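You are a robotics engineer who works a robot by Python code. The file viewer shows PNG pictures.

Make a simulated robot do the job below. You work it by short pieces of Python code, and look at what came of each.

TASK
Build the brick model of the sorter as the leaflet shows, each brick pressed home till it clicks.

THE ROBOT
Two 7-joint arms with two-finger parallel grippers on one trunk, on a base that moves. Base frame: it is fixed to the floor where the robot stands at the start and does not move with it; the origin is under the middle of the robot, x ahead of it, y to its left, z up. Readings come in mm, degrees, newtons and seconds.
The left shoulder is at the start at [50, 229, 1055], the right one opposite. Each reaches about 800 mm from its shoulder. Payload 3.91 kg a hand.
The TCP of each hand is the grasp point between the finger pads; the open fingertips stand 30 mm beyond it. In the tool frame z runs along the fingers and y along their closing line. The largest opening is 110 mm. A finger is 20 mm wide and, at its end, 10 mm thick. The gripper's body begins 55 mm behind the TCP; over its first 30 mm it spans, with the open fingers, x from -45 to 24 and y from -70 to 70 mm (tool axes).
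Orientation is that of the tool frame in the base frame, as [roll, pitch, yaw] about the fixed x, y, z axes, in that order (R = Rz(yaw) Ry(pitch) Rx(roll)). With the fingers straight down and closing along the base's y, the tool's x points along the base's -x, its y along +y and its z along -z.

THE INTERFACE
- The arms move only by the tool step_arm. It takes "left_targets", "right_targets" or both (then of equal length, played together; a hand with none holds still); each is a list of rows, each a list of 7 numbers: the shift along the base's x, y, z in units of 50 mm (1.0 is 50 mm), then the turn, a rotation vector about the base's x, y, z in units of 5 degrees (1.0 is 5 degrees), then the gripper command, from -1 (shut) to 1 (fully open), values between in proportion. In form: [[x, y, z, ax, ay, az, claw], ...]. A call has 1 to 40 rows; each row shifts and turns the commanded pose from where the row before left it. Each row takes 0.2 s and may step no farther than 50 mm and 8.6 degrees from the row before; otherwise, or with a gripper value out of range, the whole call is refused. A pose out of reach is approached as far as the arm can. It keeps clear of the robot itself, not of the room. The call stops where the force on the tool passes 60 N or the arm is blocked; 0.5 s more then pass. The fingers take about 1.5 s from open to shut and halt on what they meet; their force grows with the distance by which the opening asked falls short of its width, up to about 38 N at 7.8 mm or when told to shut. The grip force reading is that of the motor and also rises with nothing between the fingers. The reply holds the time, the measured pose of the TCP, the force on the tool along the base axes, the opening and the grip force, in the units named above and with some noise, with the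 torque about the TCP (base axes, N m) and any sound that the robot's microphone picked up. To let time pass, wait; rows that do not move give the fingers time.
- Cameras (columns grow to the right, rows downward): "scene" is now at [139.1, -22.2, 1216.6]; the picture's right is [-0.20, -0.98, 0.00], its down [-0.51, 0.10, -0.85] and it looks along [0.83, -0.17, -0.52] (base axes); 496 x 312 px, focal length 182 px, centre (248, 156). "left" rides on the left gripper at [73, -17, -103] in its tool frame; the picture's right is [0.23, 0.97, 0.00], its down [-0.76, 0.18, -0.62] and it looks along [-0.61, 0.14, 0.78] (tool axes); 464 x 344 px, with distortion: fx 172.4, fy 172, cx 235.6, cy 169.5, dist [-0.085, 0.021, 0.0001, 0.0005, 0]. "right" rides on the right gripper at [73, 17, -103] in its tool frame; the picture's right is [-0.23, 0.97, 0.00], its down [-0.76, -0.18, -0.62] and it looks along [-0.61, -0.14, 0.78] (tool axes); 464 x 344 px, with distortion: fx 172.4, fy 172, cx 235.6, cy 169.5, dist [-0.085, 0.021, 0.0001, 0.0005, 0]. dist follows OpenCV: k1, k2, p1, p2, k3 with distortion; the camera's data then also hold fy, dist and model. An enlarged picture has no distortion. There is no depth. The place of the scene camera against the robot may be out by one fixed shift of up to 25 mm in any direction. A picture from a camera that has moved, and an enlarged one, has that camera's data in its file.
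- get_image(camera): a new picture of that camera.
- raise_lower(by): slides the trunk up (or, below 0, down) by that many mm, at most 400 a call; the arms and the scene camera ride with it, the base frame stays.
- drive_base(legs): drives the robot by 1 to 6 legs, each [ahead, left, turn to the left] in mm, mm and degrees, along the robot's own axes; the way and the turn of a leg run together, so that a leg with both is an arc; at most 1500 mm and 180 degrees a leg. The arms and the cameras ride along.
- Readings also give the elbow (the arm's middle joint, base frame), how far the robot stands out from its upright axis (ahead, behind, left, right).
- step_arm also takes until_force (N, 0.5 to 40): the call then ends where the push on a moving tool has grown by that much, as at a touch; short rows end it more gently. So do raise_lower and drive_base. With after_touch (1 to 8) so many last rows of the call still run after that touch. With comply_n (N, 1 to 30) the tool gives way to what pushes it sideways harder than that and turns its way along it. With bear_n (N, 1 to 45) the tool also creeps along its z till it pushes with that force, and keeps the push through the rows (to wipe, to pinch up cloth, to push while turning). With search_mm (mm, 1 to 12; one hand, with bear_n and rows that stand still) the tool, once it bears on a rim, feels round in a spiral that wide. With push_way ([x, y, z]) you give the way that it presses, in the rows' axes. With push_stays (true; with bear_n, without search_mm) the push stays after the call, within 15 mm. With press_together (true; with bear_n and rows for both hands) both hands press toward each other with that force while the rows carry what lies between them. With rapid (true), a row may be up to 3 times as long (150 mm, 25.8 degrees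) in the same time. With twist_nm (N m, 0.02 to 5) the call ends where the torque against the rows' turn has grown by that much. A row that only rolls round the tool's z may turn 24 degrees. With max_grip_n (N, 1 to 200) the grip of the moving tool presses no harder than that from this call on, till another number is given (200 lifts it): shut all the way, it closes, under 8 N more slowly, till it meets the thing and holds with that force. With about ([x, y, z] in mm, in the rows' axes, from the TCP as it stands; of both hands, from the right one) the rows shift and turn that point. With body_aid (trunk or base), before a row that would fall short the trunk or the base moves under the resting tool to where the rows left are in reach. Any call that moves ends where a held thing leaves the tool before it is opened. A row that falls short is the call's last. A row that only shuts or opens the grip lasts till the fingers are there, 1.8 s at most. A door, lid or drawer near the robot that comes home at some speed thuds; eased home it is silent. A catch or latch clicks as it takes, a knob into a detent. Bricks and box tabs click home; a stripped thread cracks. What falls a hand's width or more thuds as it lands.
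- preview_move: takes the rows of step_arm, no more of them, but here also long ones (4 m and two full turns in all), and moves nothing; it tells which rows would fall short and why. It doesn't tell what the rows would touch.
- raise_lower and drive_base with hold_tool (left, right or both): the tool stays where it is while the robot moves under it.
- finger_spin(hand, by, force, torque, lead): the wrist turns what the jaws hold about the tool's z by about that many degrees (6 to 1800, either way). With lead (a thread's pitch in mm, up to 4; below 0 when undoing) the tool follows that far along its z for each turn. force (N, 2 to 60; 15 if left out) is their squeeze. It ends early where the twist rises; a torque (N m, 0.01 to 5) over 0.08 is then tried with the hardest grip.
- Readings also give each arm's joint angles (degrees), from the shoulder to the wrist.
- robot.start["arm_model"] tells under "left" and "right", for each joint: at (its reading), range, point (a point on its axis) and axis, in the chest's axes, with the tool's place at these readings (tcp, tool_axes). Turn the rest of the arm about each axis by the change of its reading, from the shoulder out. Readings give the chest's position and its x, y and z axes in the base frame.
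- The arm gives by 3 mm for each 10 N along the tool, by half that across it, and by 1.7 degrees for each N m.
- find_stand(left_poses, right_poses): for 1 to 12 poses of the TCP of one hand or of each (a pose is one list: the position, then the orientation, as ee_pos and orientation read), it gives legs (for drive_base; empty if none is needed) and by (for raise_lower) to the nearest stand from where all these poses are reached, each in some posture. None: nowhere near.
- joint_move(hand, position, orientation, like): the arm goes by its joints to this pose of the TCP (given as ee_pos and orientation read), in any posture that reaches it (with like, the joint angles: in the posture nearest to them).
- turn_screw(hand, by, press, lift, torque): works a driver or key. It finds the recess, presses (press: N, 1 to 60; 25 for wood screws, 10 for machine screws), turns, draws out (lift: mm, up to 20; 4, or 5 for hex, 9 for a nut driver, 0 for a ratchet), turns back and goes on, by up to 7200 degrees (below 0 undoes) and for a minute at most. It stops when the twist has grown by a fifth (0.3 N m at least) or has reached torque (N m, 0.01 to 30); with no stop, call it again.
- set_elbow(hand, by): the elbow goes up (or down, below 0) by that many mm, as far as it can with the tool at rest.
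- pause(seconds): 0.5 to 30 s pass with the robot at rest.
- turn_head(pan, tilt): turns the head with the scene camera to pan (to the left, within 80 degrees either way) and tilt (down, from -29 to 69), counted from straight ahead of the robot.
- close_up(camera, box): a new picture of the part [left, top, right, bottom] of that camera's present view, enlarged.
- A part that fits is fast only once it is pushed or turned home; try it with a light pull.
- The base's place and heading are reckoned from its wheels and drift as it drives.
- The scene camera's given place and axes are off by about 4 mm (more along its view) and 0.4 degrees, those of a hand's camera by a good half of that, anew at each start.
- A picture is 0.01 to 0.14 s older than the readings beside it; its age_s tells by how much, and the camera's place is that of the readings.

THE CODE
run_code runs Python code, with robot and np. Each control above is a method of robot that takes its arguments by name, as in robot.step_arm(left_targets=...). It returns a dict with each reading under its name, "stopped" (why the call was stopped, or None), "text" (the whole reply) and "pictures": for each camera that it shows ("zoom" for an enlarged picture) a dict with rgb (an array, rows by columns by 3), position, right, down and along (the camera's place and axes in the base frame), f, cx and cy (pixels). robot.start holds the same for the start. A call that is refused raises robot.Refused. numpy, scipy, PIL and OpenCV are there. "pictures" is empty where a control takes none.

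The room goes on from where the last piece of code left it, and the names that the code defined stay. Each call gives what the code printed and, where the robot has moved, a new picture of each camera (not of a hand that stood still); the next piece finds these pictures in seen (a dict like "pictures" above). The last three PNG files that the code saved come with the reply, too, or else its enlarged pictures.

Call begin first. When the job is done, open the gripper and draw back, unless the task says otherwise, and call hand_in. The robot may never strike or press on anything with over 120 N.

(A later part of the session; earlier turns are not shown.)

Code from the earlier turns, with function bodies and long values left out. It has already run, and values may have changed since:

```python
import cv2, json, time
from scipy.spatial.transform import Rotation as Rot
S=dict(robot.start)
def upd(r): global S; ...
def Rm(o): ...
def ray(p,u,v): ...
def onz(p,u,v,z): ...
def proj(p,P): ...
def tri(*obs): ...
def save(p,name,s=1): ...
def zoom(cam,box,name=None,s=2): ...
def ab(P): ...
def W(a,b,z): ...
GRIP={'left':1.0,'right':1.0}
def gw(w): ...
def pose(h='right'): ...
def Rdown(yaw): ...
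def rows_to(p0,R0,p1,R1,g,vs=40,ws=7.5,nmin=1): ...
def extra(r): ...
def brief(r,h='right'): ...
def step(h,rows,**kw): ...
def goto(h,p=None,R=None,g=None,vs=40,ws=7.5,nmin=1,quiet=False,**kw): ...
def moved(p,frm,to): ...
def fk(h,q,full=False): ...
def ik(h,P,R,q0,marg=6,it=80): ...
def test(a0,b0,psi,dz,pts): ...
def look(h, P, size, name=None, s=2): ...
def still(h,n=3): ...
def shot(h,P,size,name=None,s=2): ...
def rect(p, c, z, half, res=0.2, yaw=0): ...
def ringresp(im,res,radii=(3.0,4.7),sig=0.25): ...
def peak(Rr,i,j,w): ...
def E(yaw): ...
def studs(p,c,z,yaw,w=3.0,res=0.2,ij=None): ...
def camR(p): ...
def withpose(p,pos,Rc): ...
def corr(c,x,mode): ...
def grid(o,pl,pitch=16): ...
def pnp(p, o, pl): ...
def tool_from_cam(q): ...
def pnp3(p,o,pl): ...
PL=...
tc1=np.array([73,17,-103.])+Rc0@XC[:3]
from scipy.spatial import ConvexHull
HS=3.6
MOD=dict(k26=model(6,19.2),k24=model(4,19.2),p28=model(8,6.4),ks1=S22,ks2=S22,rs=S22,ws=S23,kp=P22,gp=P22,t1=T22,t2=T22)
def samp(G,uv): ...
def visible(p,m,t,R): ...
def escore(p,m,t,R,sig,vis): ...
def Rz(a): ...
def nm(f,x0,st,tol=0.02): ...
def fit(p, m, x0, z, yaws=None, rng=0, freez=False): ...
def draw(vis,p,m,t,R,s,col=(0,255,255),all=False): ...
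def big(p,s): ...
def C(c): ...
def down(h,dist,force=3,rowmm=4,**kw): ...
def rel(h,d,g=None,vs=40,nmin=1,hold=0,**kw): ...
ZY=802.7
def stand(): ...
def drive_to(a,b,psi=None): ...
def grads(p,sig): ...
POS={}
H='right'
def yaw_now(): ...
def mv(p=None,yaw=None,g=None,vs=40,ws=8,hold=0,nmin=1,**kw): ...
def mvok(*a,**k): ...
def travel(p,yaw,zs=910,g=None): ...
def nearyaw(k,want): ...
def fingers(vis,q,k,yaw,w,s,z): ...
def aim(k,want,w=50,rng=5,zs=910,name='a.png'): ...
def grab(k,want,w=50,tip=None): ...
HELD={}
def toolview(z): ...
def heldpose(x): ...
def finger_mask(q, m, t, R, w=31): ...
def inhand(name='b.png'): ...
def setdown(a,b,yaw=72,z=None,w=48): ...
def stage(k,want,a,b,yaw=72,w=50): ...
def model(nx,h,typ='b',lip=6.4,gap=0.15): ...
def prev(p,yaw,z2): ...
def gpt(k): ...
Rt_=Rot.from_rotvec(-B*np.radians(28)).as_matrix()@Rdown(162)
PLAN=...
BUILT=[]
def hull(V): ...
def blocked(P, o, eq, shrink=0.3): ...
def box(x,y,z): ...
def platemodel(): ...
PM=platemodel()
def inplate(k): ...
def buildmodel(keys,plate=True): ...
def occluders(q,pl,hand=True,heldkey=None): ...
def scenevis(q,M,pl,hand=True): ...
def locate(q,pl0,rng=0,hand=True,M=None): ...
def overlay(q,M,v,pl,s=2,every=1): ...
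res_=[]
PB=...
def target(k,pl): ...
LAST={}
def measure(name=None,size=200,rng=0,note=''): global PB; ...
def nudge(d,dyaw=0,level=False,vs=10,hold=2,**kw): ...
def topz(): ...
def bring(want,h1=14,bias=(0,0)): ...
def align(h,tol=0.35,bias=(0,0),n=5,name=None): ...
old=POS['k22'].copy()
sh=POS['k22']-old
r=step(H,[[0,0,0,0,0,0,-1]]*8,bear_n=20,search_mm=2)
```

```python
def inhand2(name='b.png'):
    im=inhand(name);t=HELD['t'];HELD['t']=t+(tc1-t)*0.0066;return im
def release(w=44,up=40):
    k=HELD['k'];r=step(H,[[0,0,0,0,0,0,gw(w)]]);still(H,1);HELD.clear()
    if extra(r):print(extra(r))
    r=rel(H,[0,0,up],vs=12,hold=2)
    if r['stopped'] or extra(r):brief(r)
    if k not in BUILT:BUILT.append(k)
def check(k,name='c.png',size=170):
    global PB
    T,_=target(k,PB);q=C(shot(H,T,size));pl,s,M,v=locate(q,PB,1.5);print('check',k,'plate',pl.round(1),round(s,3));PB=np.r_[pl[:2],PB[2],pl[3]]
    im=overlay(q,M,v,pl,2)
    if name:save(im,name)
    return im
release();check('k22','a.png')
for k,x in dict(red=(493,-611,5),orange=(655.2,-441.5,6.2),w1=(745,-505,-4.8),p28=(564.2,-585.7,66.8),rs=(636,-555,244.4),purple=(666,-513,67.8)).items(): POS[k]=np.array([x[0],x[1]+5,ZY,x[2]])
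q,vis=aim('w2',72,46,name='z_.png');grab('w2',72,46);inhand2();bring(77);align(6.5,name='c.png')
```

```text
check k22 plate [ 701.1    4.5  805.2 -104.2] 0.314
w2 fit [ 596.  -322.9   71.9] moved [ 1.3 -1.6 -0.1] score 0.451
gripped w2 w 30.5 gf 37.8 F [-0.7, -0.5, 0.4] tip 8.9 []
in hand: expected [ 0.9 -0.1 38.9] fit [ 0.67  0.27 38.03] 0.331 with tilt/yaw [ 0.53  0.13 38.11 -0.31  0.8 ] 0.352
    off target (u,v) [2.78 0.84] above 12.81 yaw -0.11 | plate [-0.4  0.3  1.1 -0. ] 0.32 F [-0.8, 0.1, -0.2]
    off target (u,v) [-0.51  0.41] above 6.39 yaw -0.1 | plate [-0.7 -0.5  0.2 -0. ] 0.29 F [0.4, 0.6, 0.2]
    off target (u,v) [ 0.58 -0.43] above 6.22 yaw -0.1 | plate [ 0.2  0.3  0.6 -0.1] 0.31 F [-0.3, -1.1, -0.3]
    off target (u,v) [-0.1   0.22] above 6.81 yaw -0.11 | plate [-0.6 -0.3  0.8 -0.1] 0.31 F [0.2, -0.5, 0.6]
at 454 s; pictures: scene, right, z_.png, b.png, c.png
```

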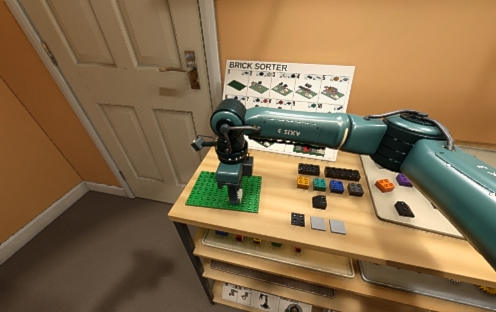

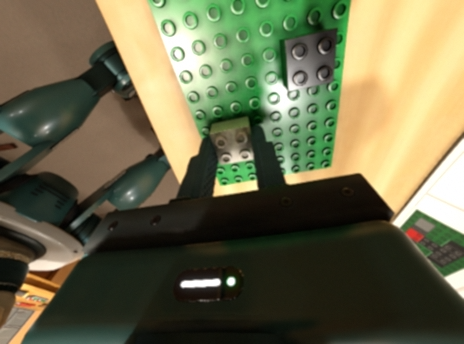

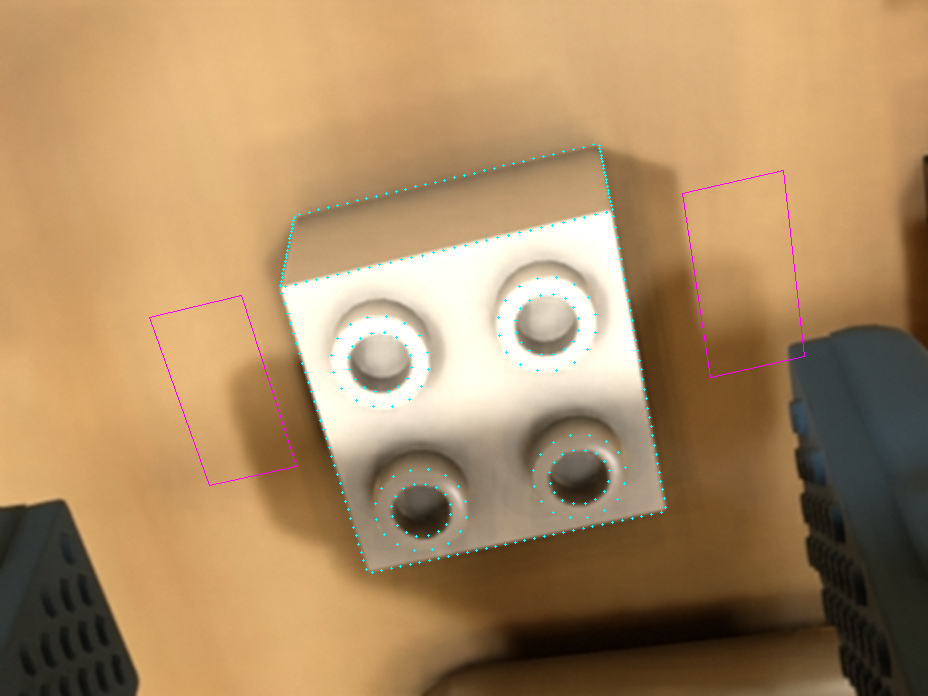

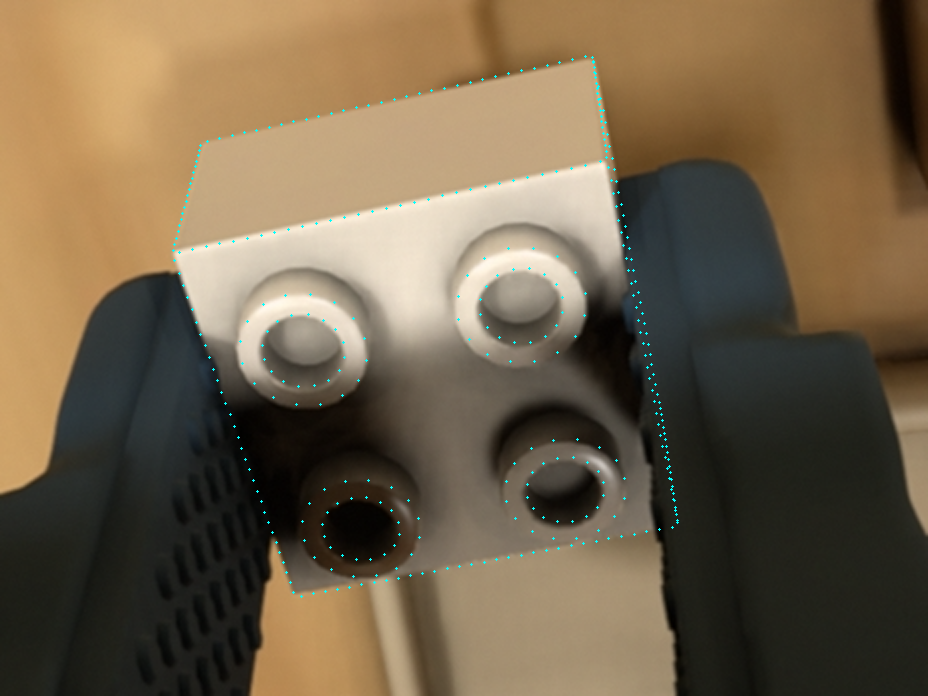

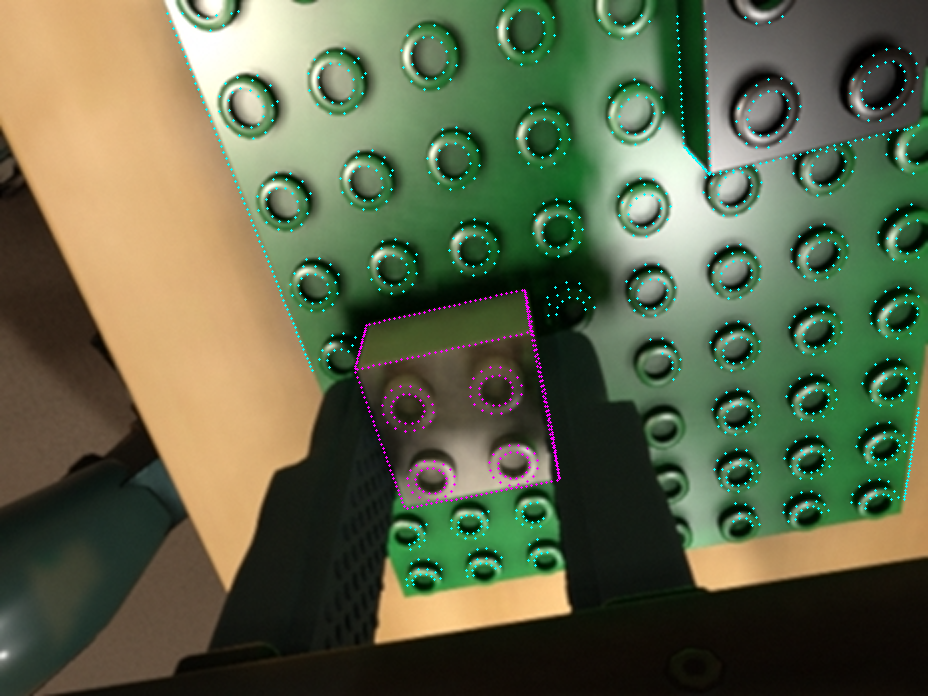

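```python
def touch(dist=9,force=3):
    r=down(H,dist,force,1.5);print('  touch',bool(r['stopped']),'z',S['right_ee_pos'][2],[l for l in extra(r) if 'stopped in' not in l]);return r
def press(n=22,rows=12,**kw):
    z0=S['right_ee_pos'][2];t0=S['t']
    r=step(H,[[0,0,0,0,0,0,GRIP[H]]]*rows,bear_n=n,**kw)
    print('  press',n,'dz',round(S['right_ee_pos'][2]-z0,1),'dt',round(S['t']-t0,1),'F',S['right_contact_force'],'mean',S.get('right_mean force'),'M',S['right_moment'],'w',S['right_gripper_width'],extra(r));return r
touch();measure()
r=press(22);measure('c.png')
```

```text
touch True z 847.1 []
    off target (u,v) [-0.58 -0.11] above 5.01 yaw 0.21 | plate [-0.1 -0.8  0.2 -0.3] 0.31 F [-0.4, 1.4, -0.8]
  press 22 dz -2.4 dt 2.7 F [-1.5, -0.3, 23.6] mean [-1.09, -0.83, 18.61] M [-0.1, 0.27, 0.04] w 30.5 ['heard: click']
    off target (u,v) [-0.64 -0.11] above 1.29 yaw 0.25 | plate [-0.4 -1.1  0.3 -0.4] 0.3 F [-1.5, -0.3, 23.6]
   plate pose updated
at 458 s; pictures: scene, right, c.png
```

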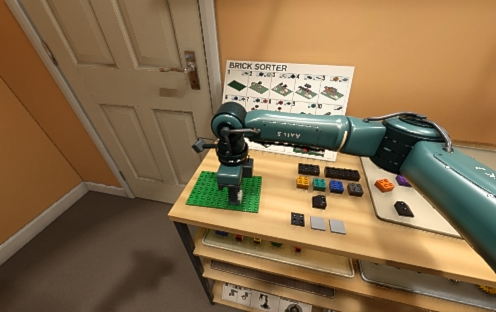

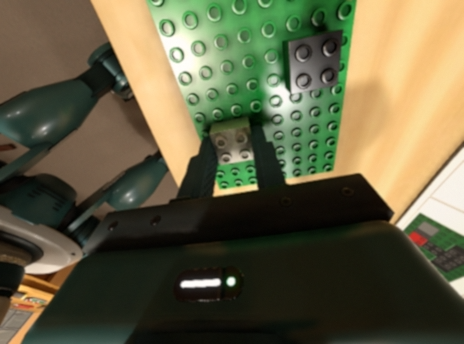

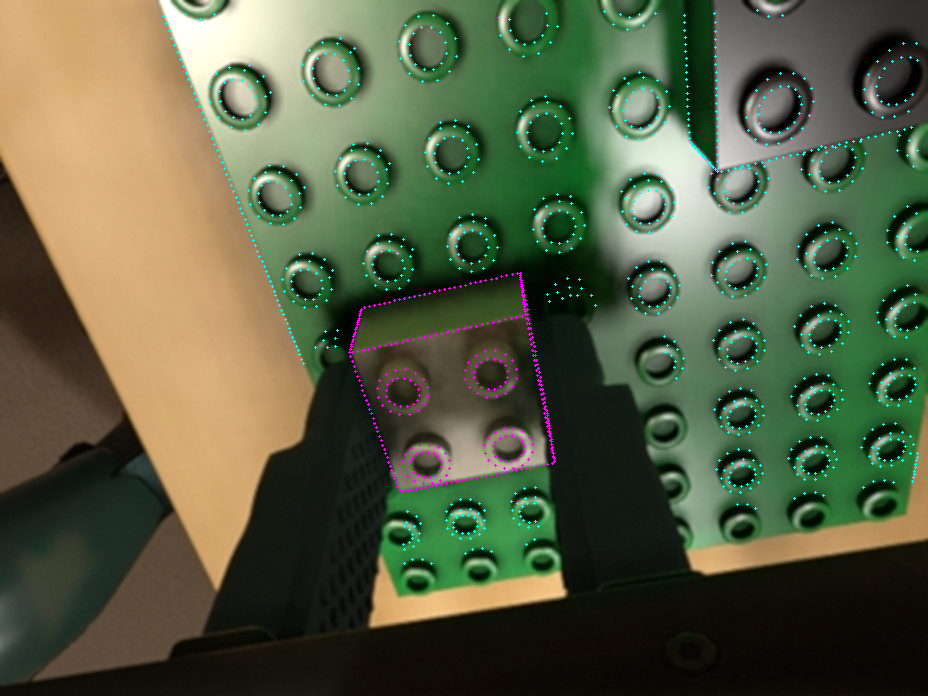

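```python
def unload():
    for i in range(5):
        r=still(H,2);F=S['right_mean force'][2]
        if F<2.5:break
        rel(H,[0,0,F*0.24],vs=3)
    print('  unloaded after',i,'F',S['right_mean force'],extra(r))
unload();release();check('w2','a.png')
DARK=dict(k22=.0066,k24=.005,k26=.003,ks1=.005,ks2=.005,kp=.005,dg=.004,p28=.002,blue=.004,teal=.004,red=.003,rs=.003,orange=.002,yel=.002,w1=-.002,w2=-.002,ws=-.002,gp=0,t1=0,t2=0)
def inhand2(name='b.png'):
    im=inhand(name);t=HELD['t'];HELD['t']=t+(tc1-t)*DARK[HELD['k']];return im
travel(W(760,-100,915),80,915)
q,vis=aim('w1',85,48,rng=10,name='b.png')
```

```text
unloaded after 4 F [0.32, 1.13, 2.32] []
check w2 plate [ 700.4    2.3  805.2 -104.5] 0.315
w1 fit [ 745.4 -496.3   -5.2] moved [ 0.4  3.7 -0.4] score 0.33
at 471 s; pictures: scene, right, a.png, b.png
```

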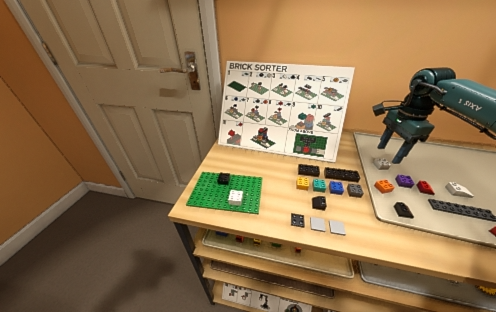

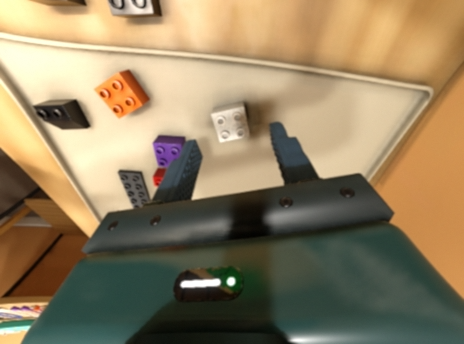

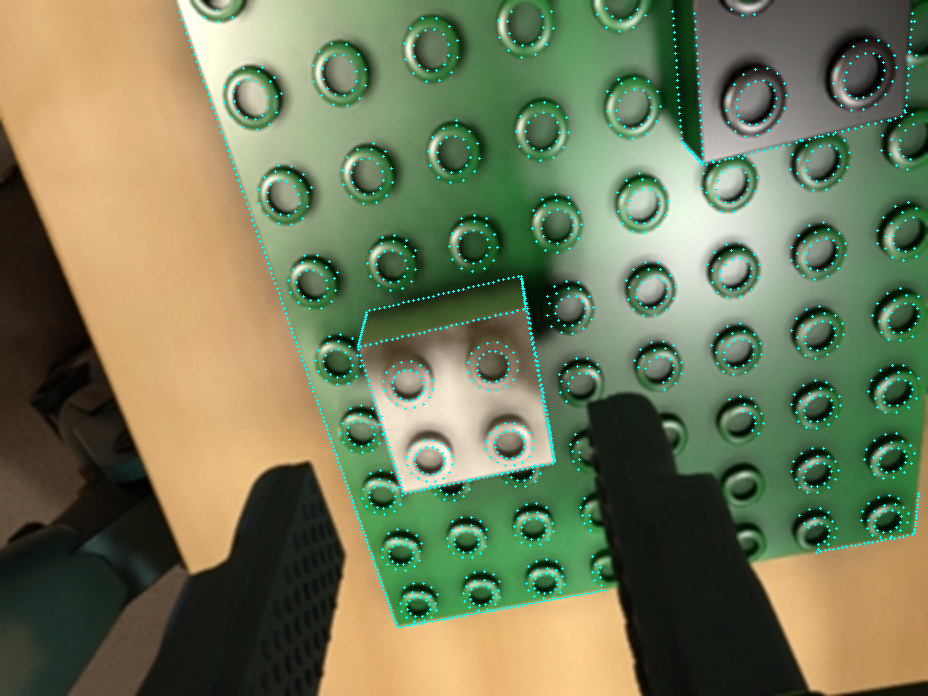

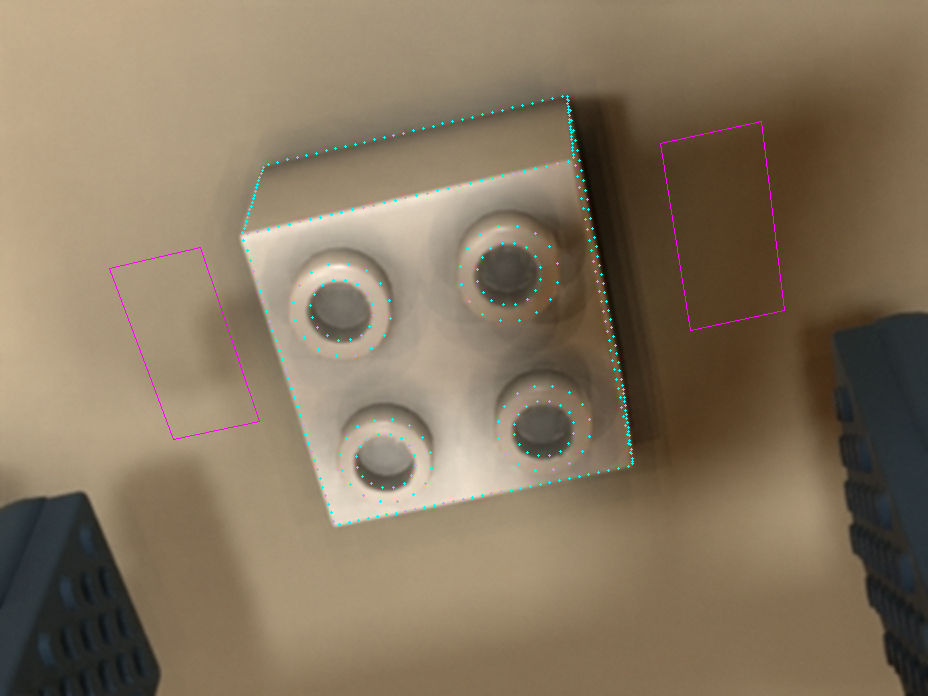

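```python
def unload():
    for i in range(6):
        r=still(H,2);F=S['right_mean force'][2]
        if F<3:break
        rel(H,[0,0,F*0.28+0.2],vs=3)
    print('  unloaded after',i,'F',S['right_mean force'],extra(r))
def seat(n=22,name='b.png'):
    touch();e,ey=measure()
    if np.linalg.norm(e[:2])>1.5 or -e[2]>6: raise RuntimeError('not on the studs as expected')
    r=press(n);measure(name)
    if 'click' not in r['text']: raise RuntimeError('no click')
    unload()
grab('w1',85,48);inhand2('a.png');mvok(W(760,-150,915),80)
bring(76);align(6.5,name='b.png');seat();release();check('w1')
```

```text
gripped w1 w 30.5 gf 37.9 F [0.1, -0.2, -0.8] tip 7.5 []
in hand: expected [-1.9 -1.7 37.5] fit [-0.98  0.2  36.04] 0.278 with tilt/yaw [-0.88  0.15 36.18  0.65  0.34] 0.285
    off target (u,v) [2.15 0.55] above 15.8 yaw 0.15 | plate [-0.6  0.8  0.2 -0.1] 0.3 F [-0.2, 0.0, 0.2]
    off target (u,v) [-0.44 -0.55] above 6.56 yaw 0.18 | plate [-0.6  0.4 -0.1 -0.1] 0.3 F [-0.2, 0.1, 0.3]
    off target (u,v) [ 0.52 -0.41] above 6.6 yaw 0.14 | plate [-0.9  0.5 -0.1 -0.2] 0.31 F [0.7, -0.5, -0.3]
    off target (u,v) [-0.13 -0.46] above 7.14 yaw 0.16 | plate [-0.4 -0.9 -0.2 -0.1] 0.31 F [0.2, 1.0, -0.2]
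    off target (u,v) [-0.07  0.64] above 5.84 yaw 0.1 | plate [ 0.6  0.7  0.1 -0.1] 0.3 F [0.8, 0.0, -0.7]
    off target (u,v) [0.79 0.55] above 6.97 yaw 0.15 | plate [-1.1  0.9 -0.8 -0.1] 0.31 F [-1.0, -0.2, 0.6]
  touch True z 846.4 []
    off target (u,v) [ 0.16 -0.07] above 3.3 yaw 0.18 | plate [-0.4  1.1  0.9 -0.2] 0.28 F [-0.8, -0.1, -1.3]
  press 22 dz -5.0 dt 2.6 F [-0.7, -2.3, 21.0] mean [-1.14, -2.1, 18.28] M [-0.19, 0.2, -0.01] w 30.5 ['heard: click']
    off target (u,v) [ 0.15 -0.03] above -0.08 yaw 0.19 | plate [ 0.1  0.7 -0.1 -0.1] 0.31 F [-0.7, -2.3, 21.0]
  unloaded after 3 F [0.16, -0.33, 1.96] []
check w1 plate [ 701.3    2.3  806.  -105. ] 0.305
at 495 s; pictures: scene, right, a.png, b.png, c.png
```

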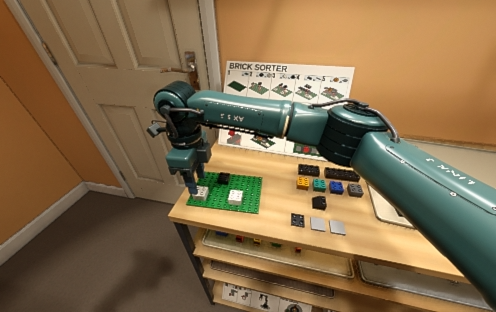

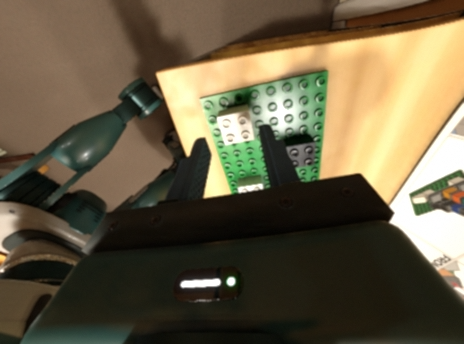

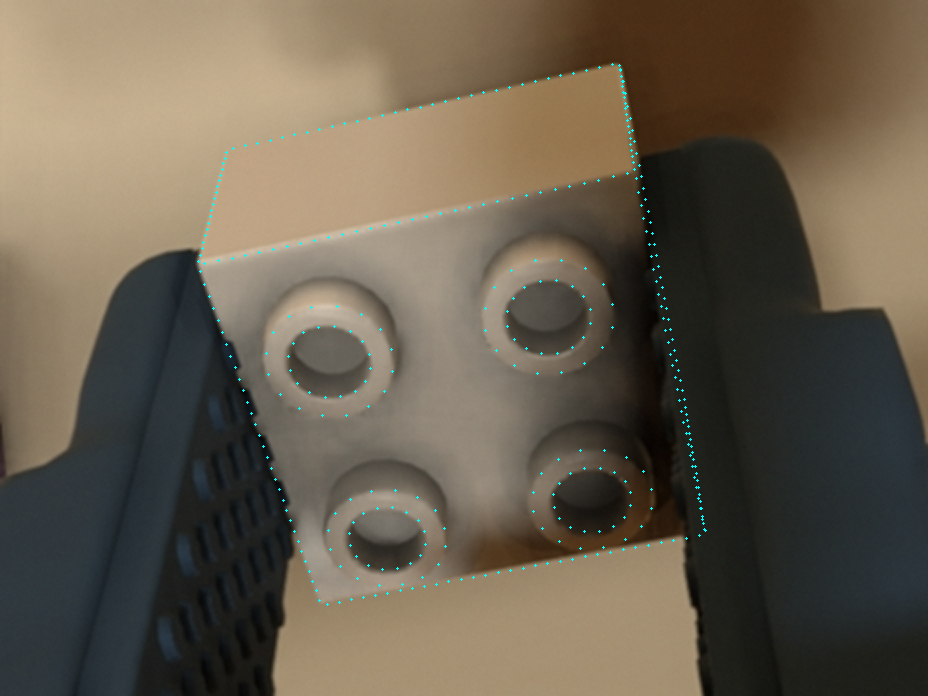

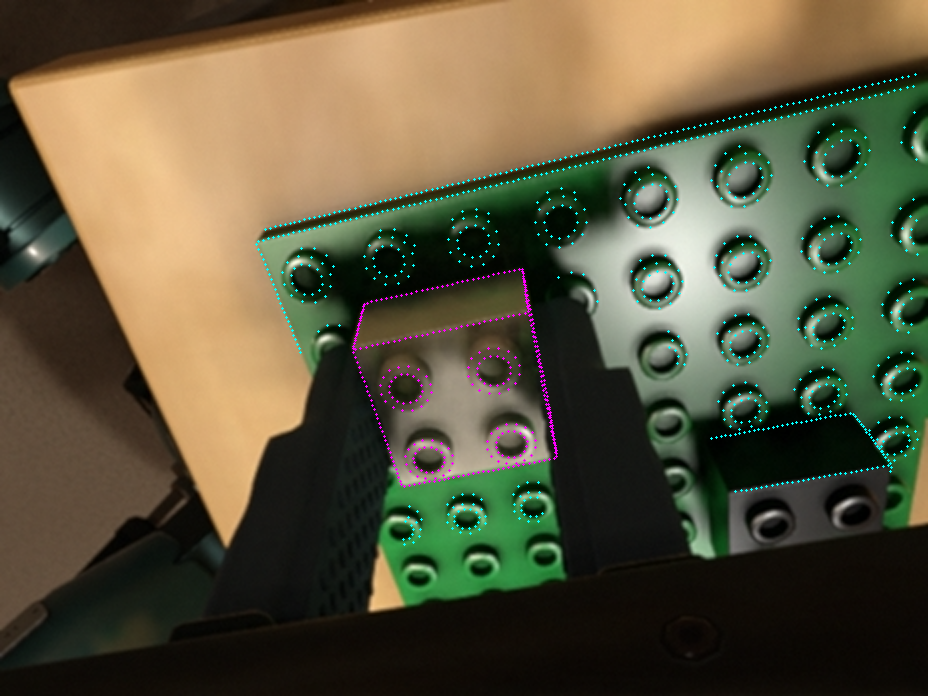

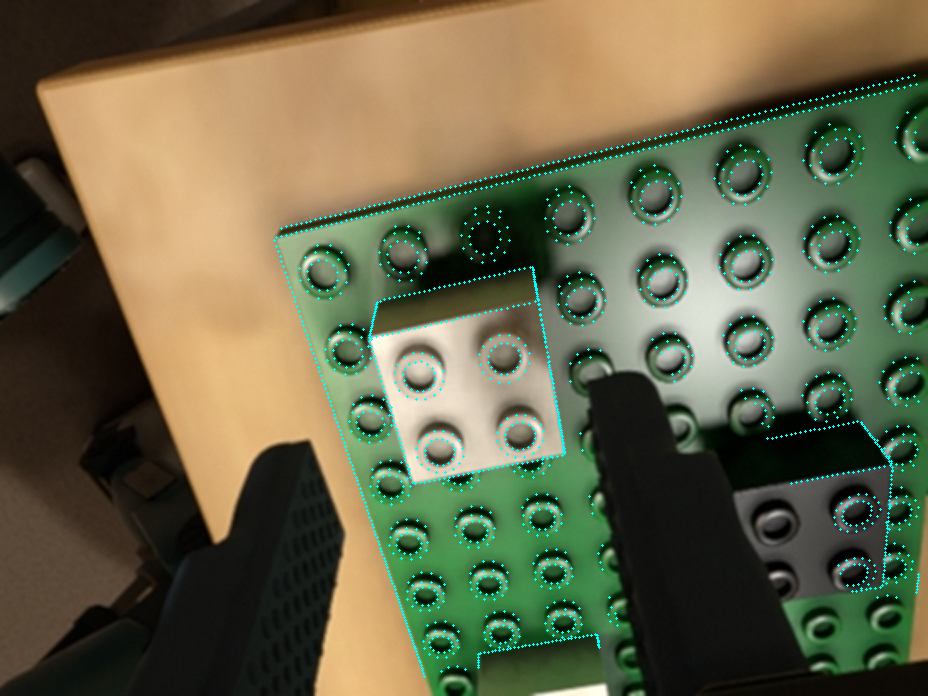

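```python
def align(h,tol=0.55,bias=(0,0),n=5,name=None):
    b=Rz(PB[3])@np.r_[bias,h]
    for i in range(n+1):
        e,ey=measure(name)
        d=e+b
        if (np.linalg.norm(d[:2])<tol and abs(d[2])<1.5 and abs(ey)<0.4) or i==n: return d
        if np.linalg.norm(d[:2])>6 or abs(ey)>4: raise RuntimeError('far off')
        nudge(d,ey if abs(ey)>0.25 else 0,level=(i==0))
def beside(want,side):
    bring(want,29,(2*side,0));d=align(26,0.8,(2*side,0))
    r=down(H,19.5-d[2],4,3);print('  lowered, stopped:',r['stopped'])
    if r['stopped']: raise RuntimeError('caught on the neighbour')
    still(H,2);align(6.5,0.5,(0.5*side,0),name='b.png')
q,vis=aim('ws',72,48,rng=7.5,name='z_.png');grab('ws',72,48);inhand2('a.png');print(HELD['rel'])
mvok(W(740,-200,915),75)
beside(75,1)
```

```text
ws fit [ 618.7 -635.2  251.9] moved [ 1.7 -2.9 -0.1] score 0.388
gripped ws w 30.4 gf 38.0 F [-0.1, 0.1, 0.2] tip 7.5 []
in hand: expected [-2.6  0.8 37.5] fit [-1.94  0.19 36.36] 0.318 with tilt/yaw [-2.09  0.16 36.53 -1.09  0.05] 0.367
180
    off target (u,v) [ 0.39 -0.41] above 27.98 yaw 0.41 | plate [-0.1  0.3  1.   0. ] 0.37 F [0.6, 0.1, 0.2]
    off target (u,v) [ 2.29 -0.18] above 26.97 yaw -0.05 | plate [-0.9  0.6  0.5  0. ] 0.38 F [-1.3, -0.8, -0.3]
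  lowered, stopped: None
    off target (u,v) [ 2.16 -0.21] above 6.66 yaw -0.06 | plate [ 0.2  0.5  1.2 -0.1] 0.4 F [0.8, -0.3, 0.1]
    off target (u,v) [0.57 0.6 ] above 6.55 yaw -0.04 | plate [-0.8 -0.   0.3 -0.1] 0.37 F [-0.5, 1.0, -0.2]
    off target (u,v) [ 0.65 -0.43] above 6.61 yaw -0.03 | plate [-0.2  0.8  0.1 -0. ] 0.38 F [-0.7, -0.4, -0.2]
at 517 s; pictures: scene, right, z_.png, a.png, b.png
```

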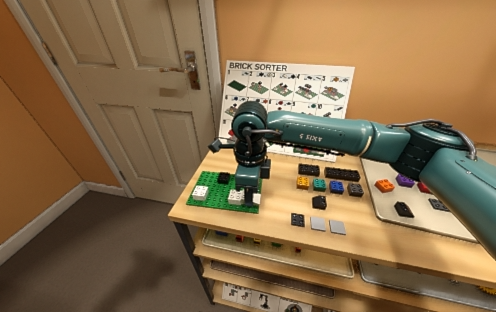

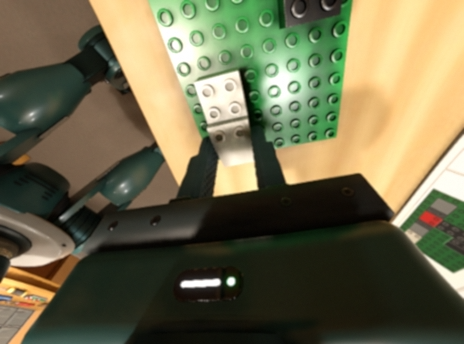

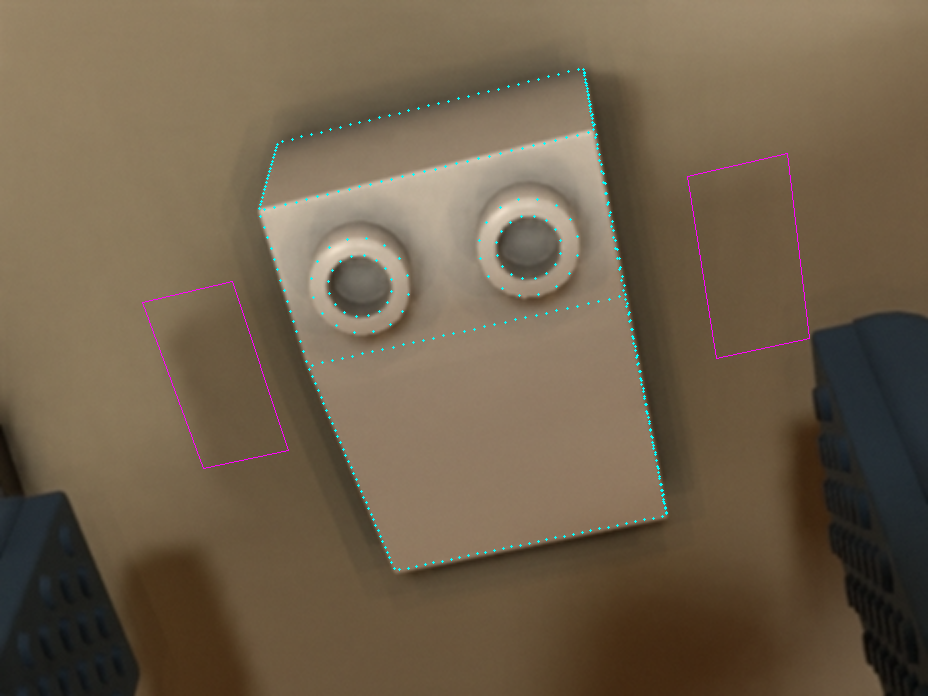

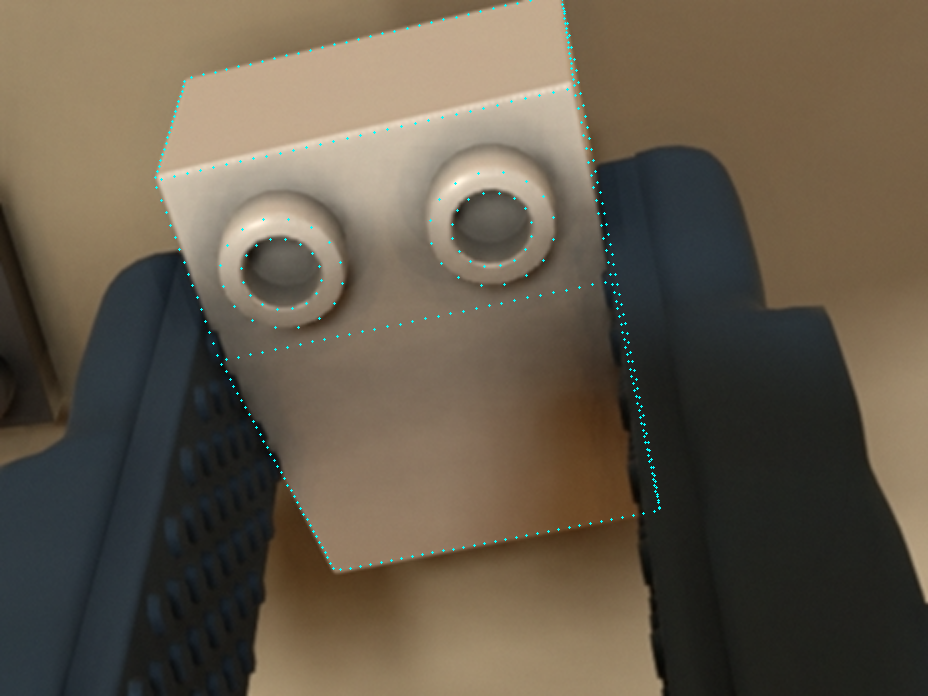

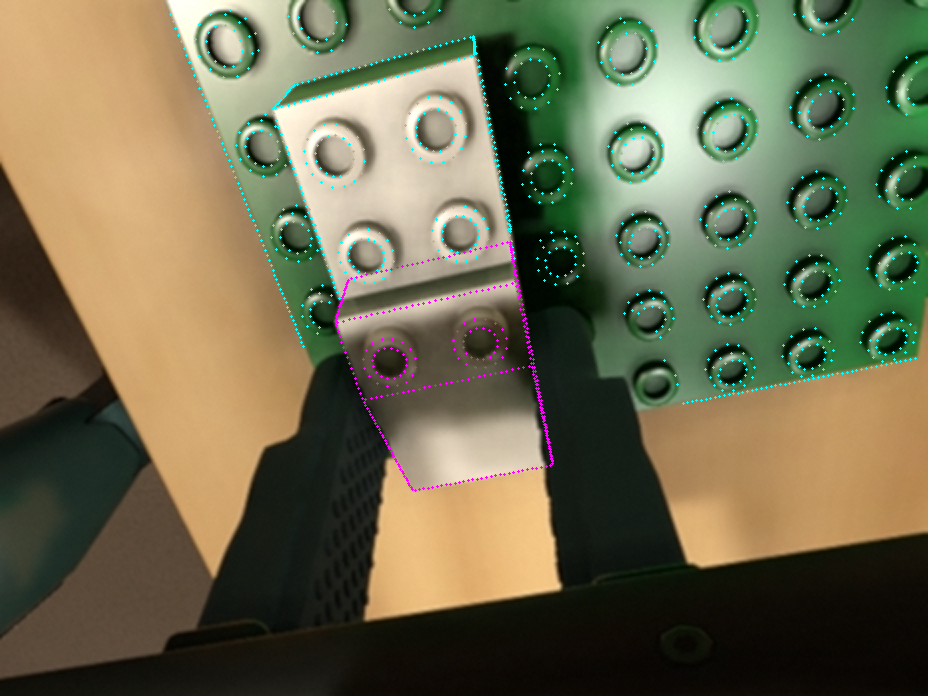

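```python
seat(26);release();check('ws','a.png')
q,vis=aim('ks1',72,46,name='z_.png');grab('ks1',72,46);inhand2('b.png');print(HELD['rel'])
beside(75,-1)
```

```text
touch True z 846.6 []
    off target (u,v) [0.02 0.01] above 3.65 yaw -0.03 | plate [-0.2  0.3  0.5 -0.1] 0.39 F [0.0, -0.6, 0.3]
  press 26 dz -4.0 dt 2.5 F [-2.4, -4.2, 26.0] mean [-1.55, -4.22, 22.08] M [-0.03, 0.05, 0.03] w 30.4 ['heard: click']
    off target (u,v) [0.01 0.01] above 0.38 yaw -0.01 | plate [-0.2 -0.1  0.1 -0.1] 0.4 F [-2.4, -4.2, 26.0]
  unloaded after 3 F [1.26, -0.24, 1.58] []
check ws plate [ 700.8    2.8  805.2 -105.1] 0.369
ks1 fit [ 625.5 -234.    71.6] moved [-0.9 -0.4 -0.4] score 0.279
gripped ks1 w 30.4 gf 37.8 F [0.7, -0.7, -0.2] tip 6.5 []
in hand: expected [ 3.6 -0.9 36.5] fit [ 2.   -0.11 38.48] 0.354 with tilt/yaw [ 2.09 -0.09 38.52  0.59 -0.17] 0.356
0
    off target (u,v) [-0.89  0.1 ] above 30.16 yaw 0.22 | plate [-0.1  1.   0.  -0. ] 0.37 F [-0.2, -0.6, 0.4]
    off target (u,v) [-1.73  0.25] above 25.44 yaw -0.26 | plate [-0.5  0.4 -0.4 -0. ] 0.37 F [-0.3, 0.2, 1.0]
  lowered, stopped: None
    off target (u,v) [-0.83 -0.56] above 6.34 yaw -0.27 | plate [-1.2  0.8  0.4 -0. ] 0.38 F [-0.4, 0.4, -0.1]
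    off target (u,v) [-0.87 -0.56] above 6.56 yaw 0.21 | plate [-0.9  0.7  0.4 -0.1] 0.36 F [-0.4, 0.1, -0.4]
    off target (u,v) [0.13 0.72] above 7.36 yaw 0.2 | plate [-0.7  0.5 -0.4 -0. ] 0.38 F [0.0, 0.4, 0.8]
    off target (u,v) [-1.19 -0.36] above 6.0 yaw 0.21 | plate [-0.   0.3 -0.8 -0. ] 0.36 F [-0.5, 0.3, 1.0]
    off target (u,v) [-0.14 -0.32] above 7.33 yaw 0.2 | plate [-0.2  0.4 -0.1 -0. ] 0.38 F [-0.5, -0.3, 0.3]
at 546 s; pictures: scene, right, a.png, z_.png, b.png
```

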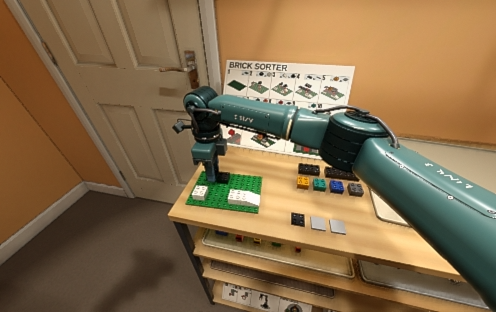

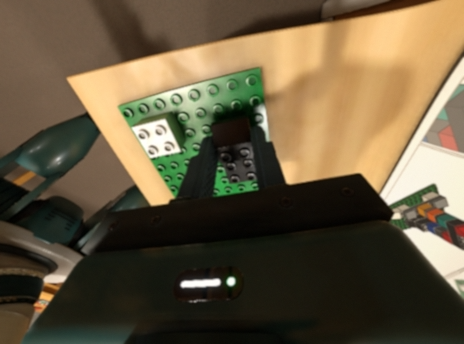

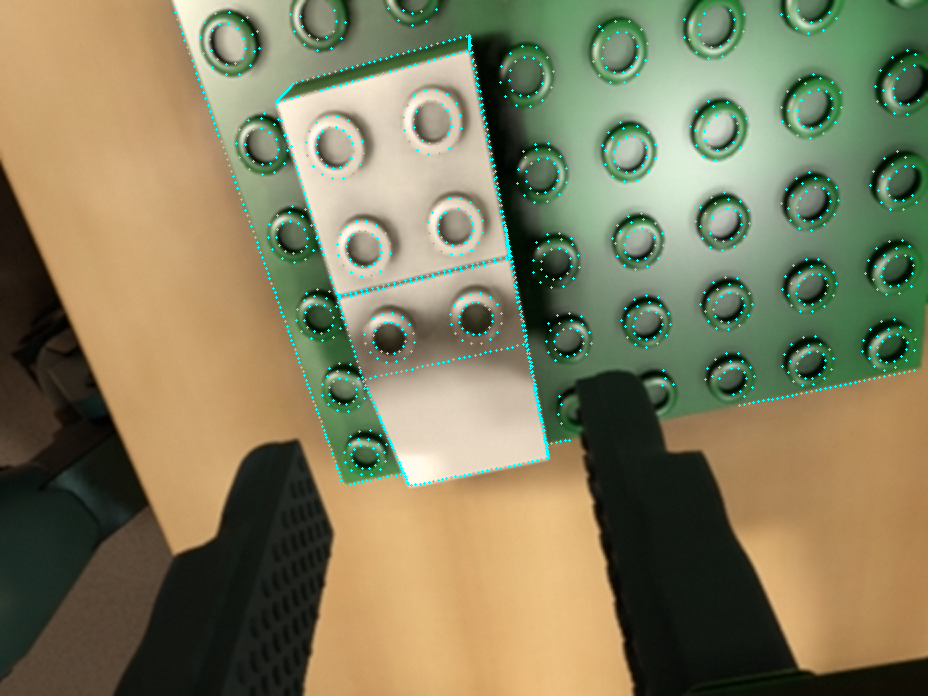

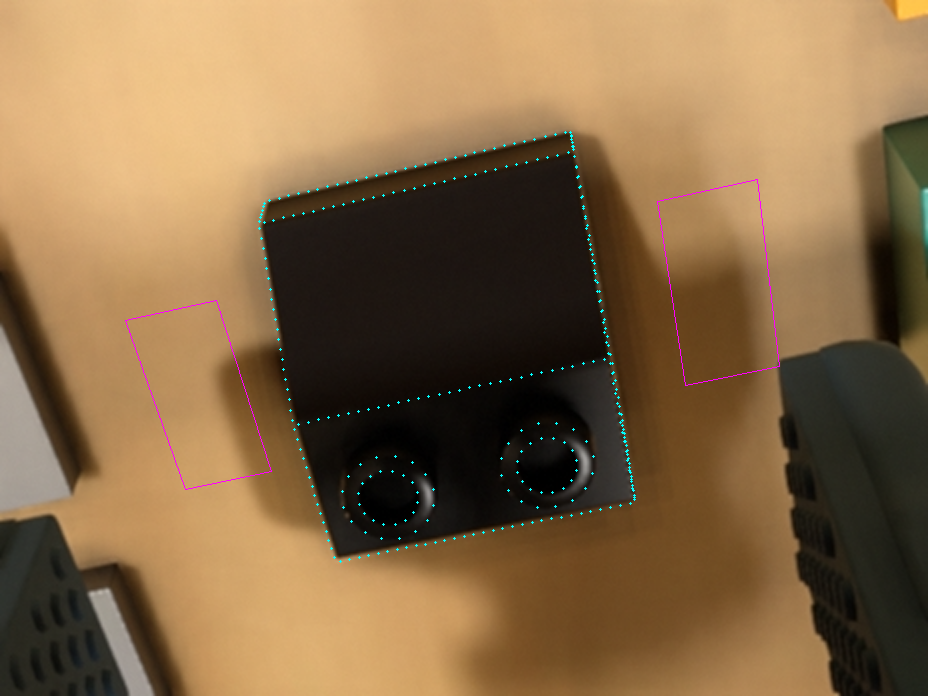

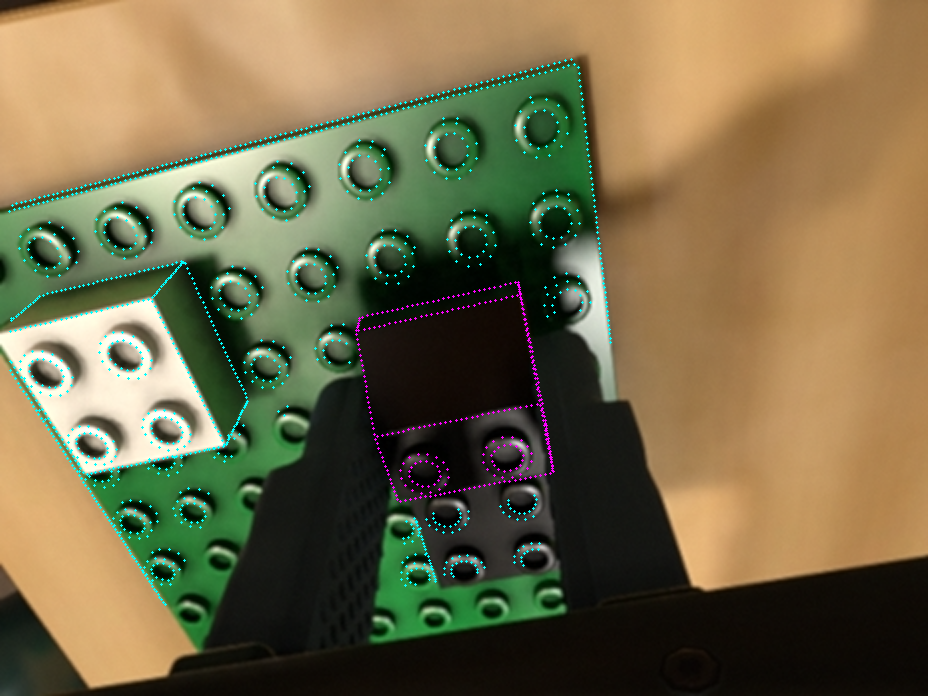

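```python
seat(22);release();check('ks1','a.png')
travel(W(700,-235,925),72,925,g=gw(80));still(H,3)
q=C(shot(H,W(690,-240,810),200));X=W(682,-232,0);x,s=fit(q,MOD['ks2'],[X[0],X[1],0],ZY,range(0,360,12),10);print(x,s);POS['ks2']=np.r_[x[:2],ZY,x[2]]
vis=big(q,2);draw(vis,q,MOD['ks2'],POS['ks2'][:3],Rz(x[2]),2);save(vis,'b.png')
```

```text
touch True z 844.9 []
    off target (u,v) [0.11 0.12] above 2.98 yaw 0.13 | plate [-0.5  0.7 -0.2  0.1] 0.37 F [0.2, 0.5, 0.1]
  press 22 dz -2.8 dt 2.6 F [-1.7, -3.2, 22.1] mean [-2.04, -2.63, 18.61] M [-0.15, 0.1, 0.02] w 30.4 ['heard: click']
    off target (u,v) [0.07 0.13] above -0.23 yaw 0.12 | plate [-0.6  0.6 -0.7  0.1] 0.37 F [-1.7, -3.2, 22.1]
  unloaded after 3 F [-0.69, -0.34, 1.97] []
check ks1 plate [ 700.5    3.3  805.  -105.1] 0.314
[ 576.78701572 -432.79285647  252.31774036] 0.33963467768937483
at 561 s; pictures: scene, right, a.png, b.png
```

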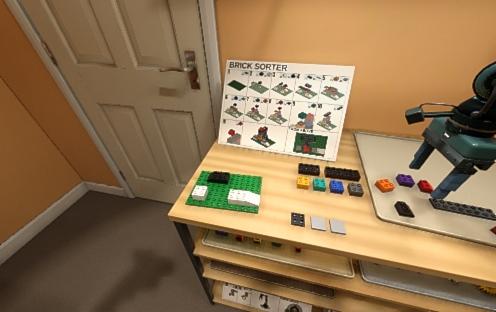

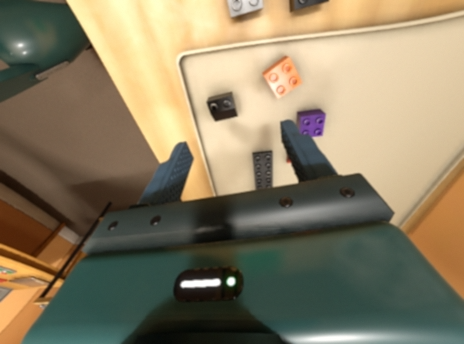

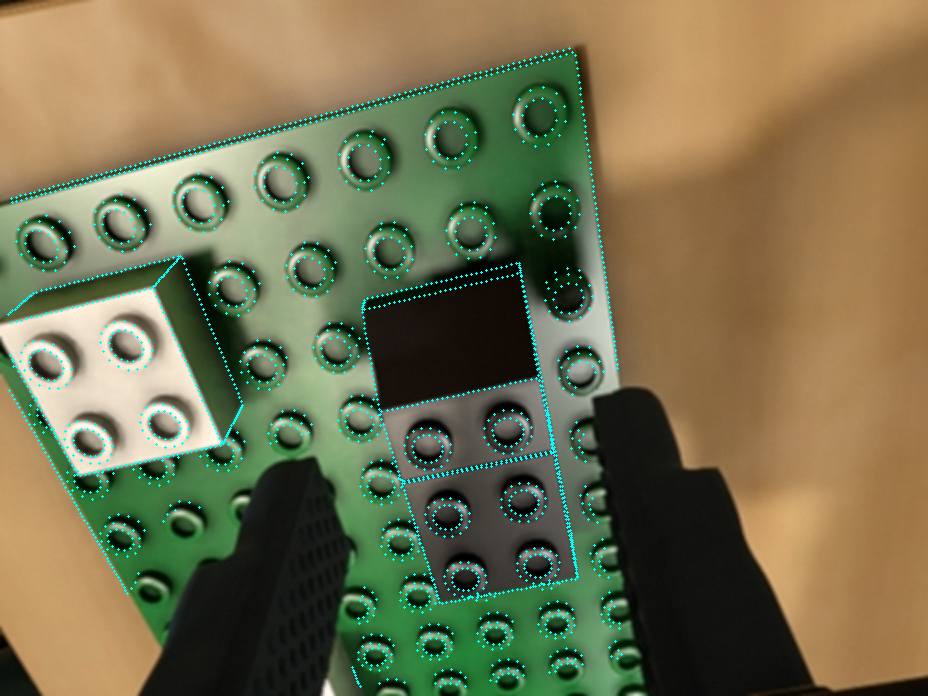

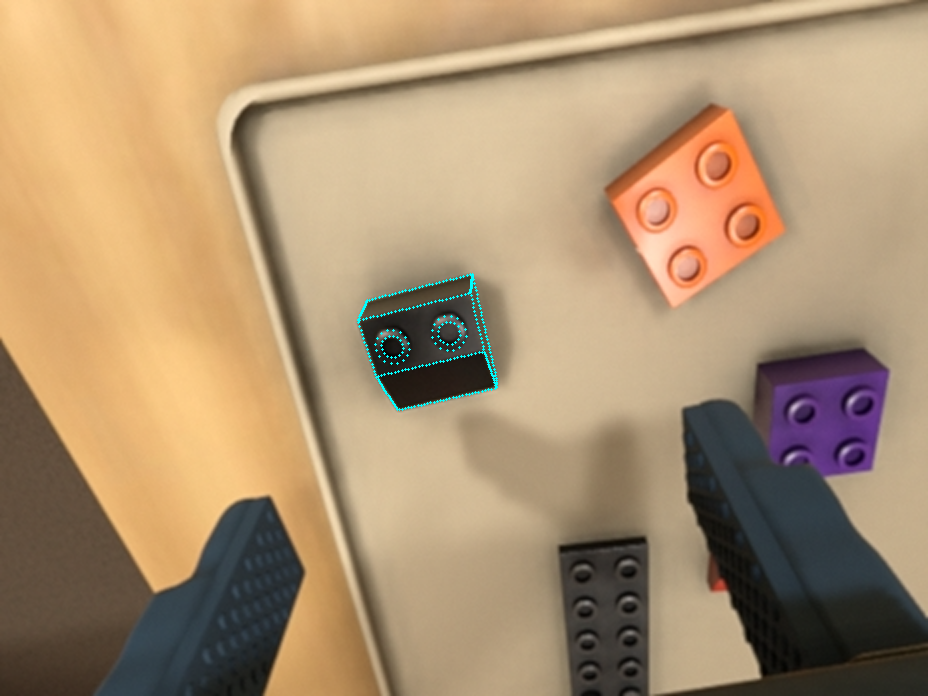

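```python
q,vis=aim('ks2',72,46,name='z_.png');grab('ks2',72,46);inhand2('a.png');print(HELD['rel'])
beside(75,1);seat(22);release();check('ks2','c.png')
```

```text
ks2 fit [ 577.1 -433.2  252.7] moved [ 0.4 -0.4  0.3] score 0.342
gripped ks2 w 30.4 gf 38.4 F [0.4, 0.2, -0.1] tip 6.9 []
in hand: expected [-1.2 -0.7 36.9] fit [-2.21 -0.05 36.1 ] 0.358 with tilt/yaw [-2.04 -0.06 35.96  0.45  0.23] 0.368
180
    off target (u,v) [ 2.97 -1.  ] above 27.24 yaw -0.05 | plate [0.8 0.8 0.9 0.1] 0.3 F [-0.2, 0.0, -0.4]
    off target (u,v) [ 1.78 -0.43] above 26.17 yaw 0.01 | plate [-0.   1.  -0.2  0.1] 0.3 F [-0.4, -0.2, 0.2]
  lowered, stopped: None
    off target (u,v) [ 2.83 -0.99] above 6.77 yaw -0.08 | plate [0.4 0.3 0.3 0. ] 0.29 F [-0.7, 1.3, -0.1]
    off target (u,v) [-0.05 -0.17] above 5.82 yaw -0.04 | plate [0.7 0.7 0.3 0.1] 0.3 F [0.1, -0.5, 1.1]
    off target (u,v) [ 0.98 -0.06] above 6.95 yaw -0.07 | plate [-0.1  0.5 -0.3  0. ] 0.29 F [-0.2, -0.4, 0.4]
  touch True z 844.8 []
    off target (u,v) [ 0.31 -0.19] above 3.57 yaw -0.01 | plate [0.7 0.9 0.5 0. ] 0.29 F [-0.1, -0.2, 0.3]
  press 22 dz -3.1 dt 2.6 F [-0.8, -2.3, 22.2] mean [-1.19, -2.28, 18.54] M [-0.26, 0.29, 0.0] w 30.4 ['heard: click']
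    off target (u,v) [ 0.27 -0.14] above 0.3 yaw 0.01 | plate [0.5 0.7 0.4 0.1] 0.29 F [-0.8, -2.3, 22.2]
  unloaded after 4 F [-0.44, 0.48, -0.19] []
check ks2 plate [ 701.2    2.5  805.3 -105.2] 0.302
at 589 s; pictures: scene, right, a.png, b.png, c.png
```

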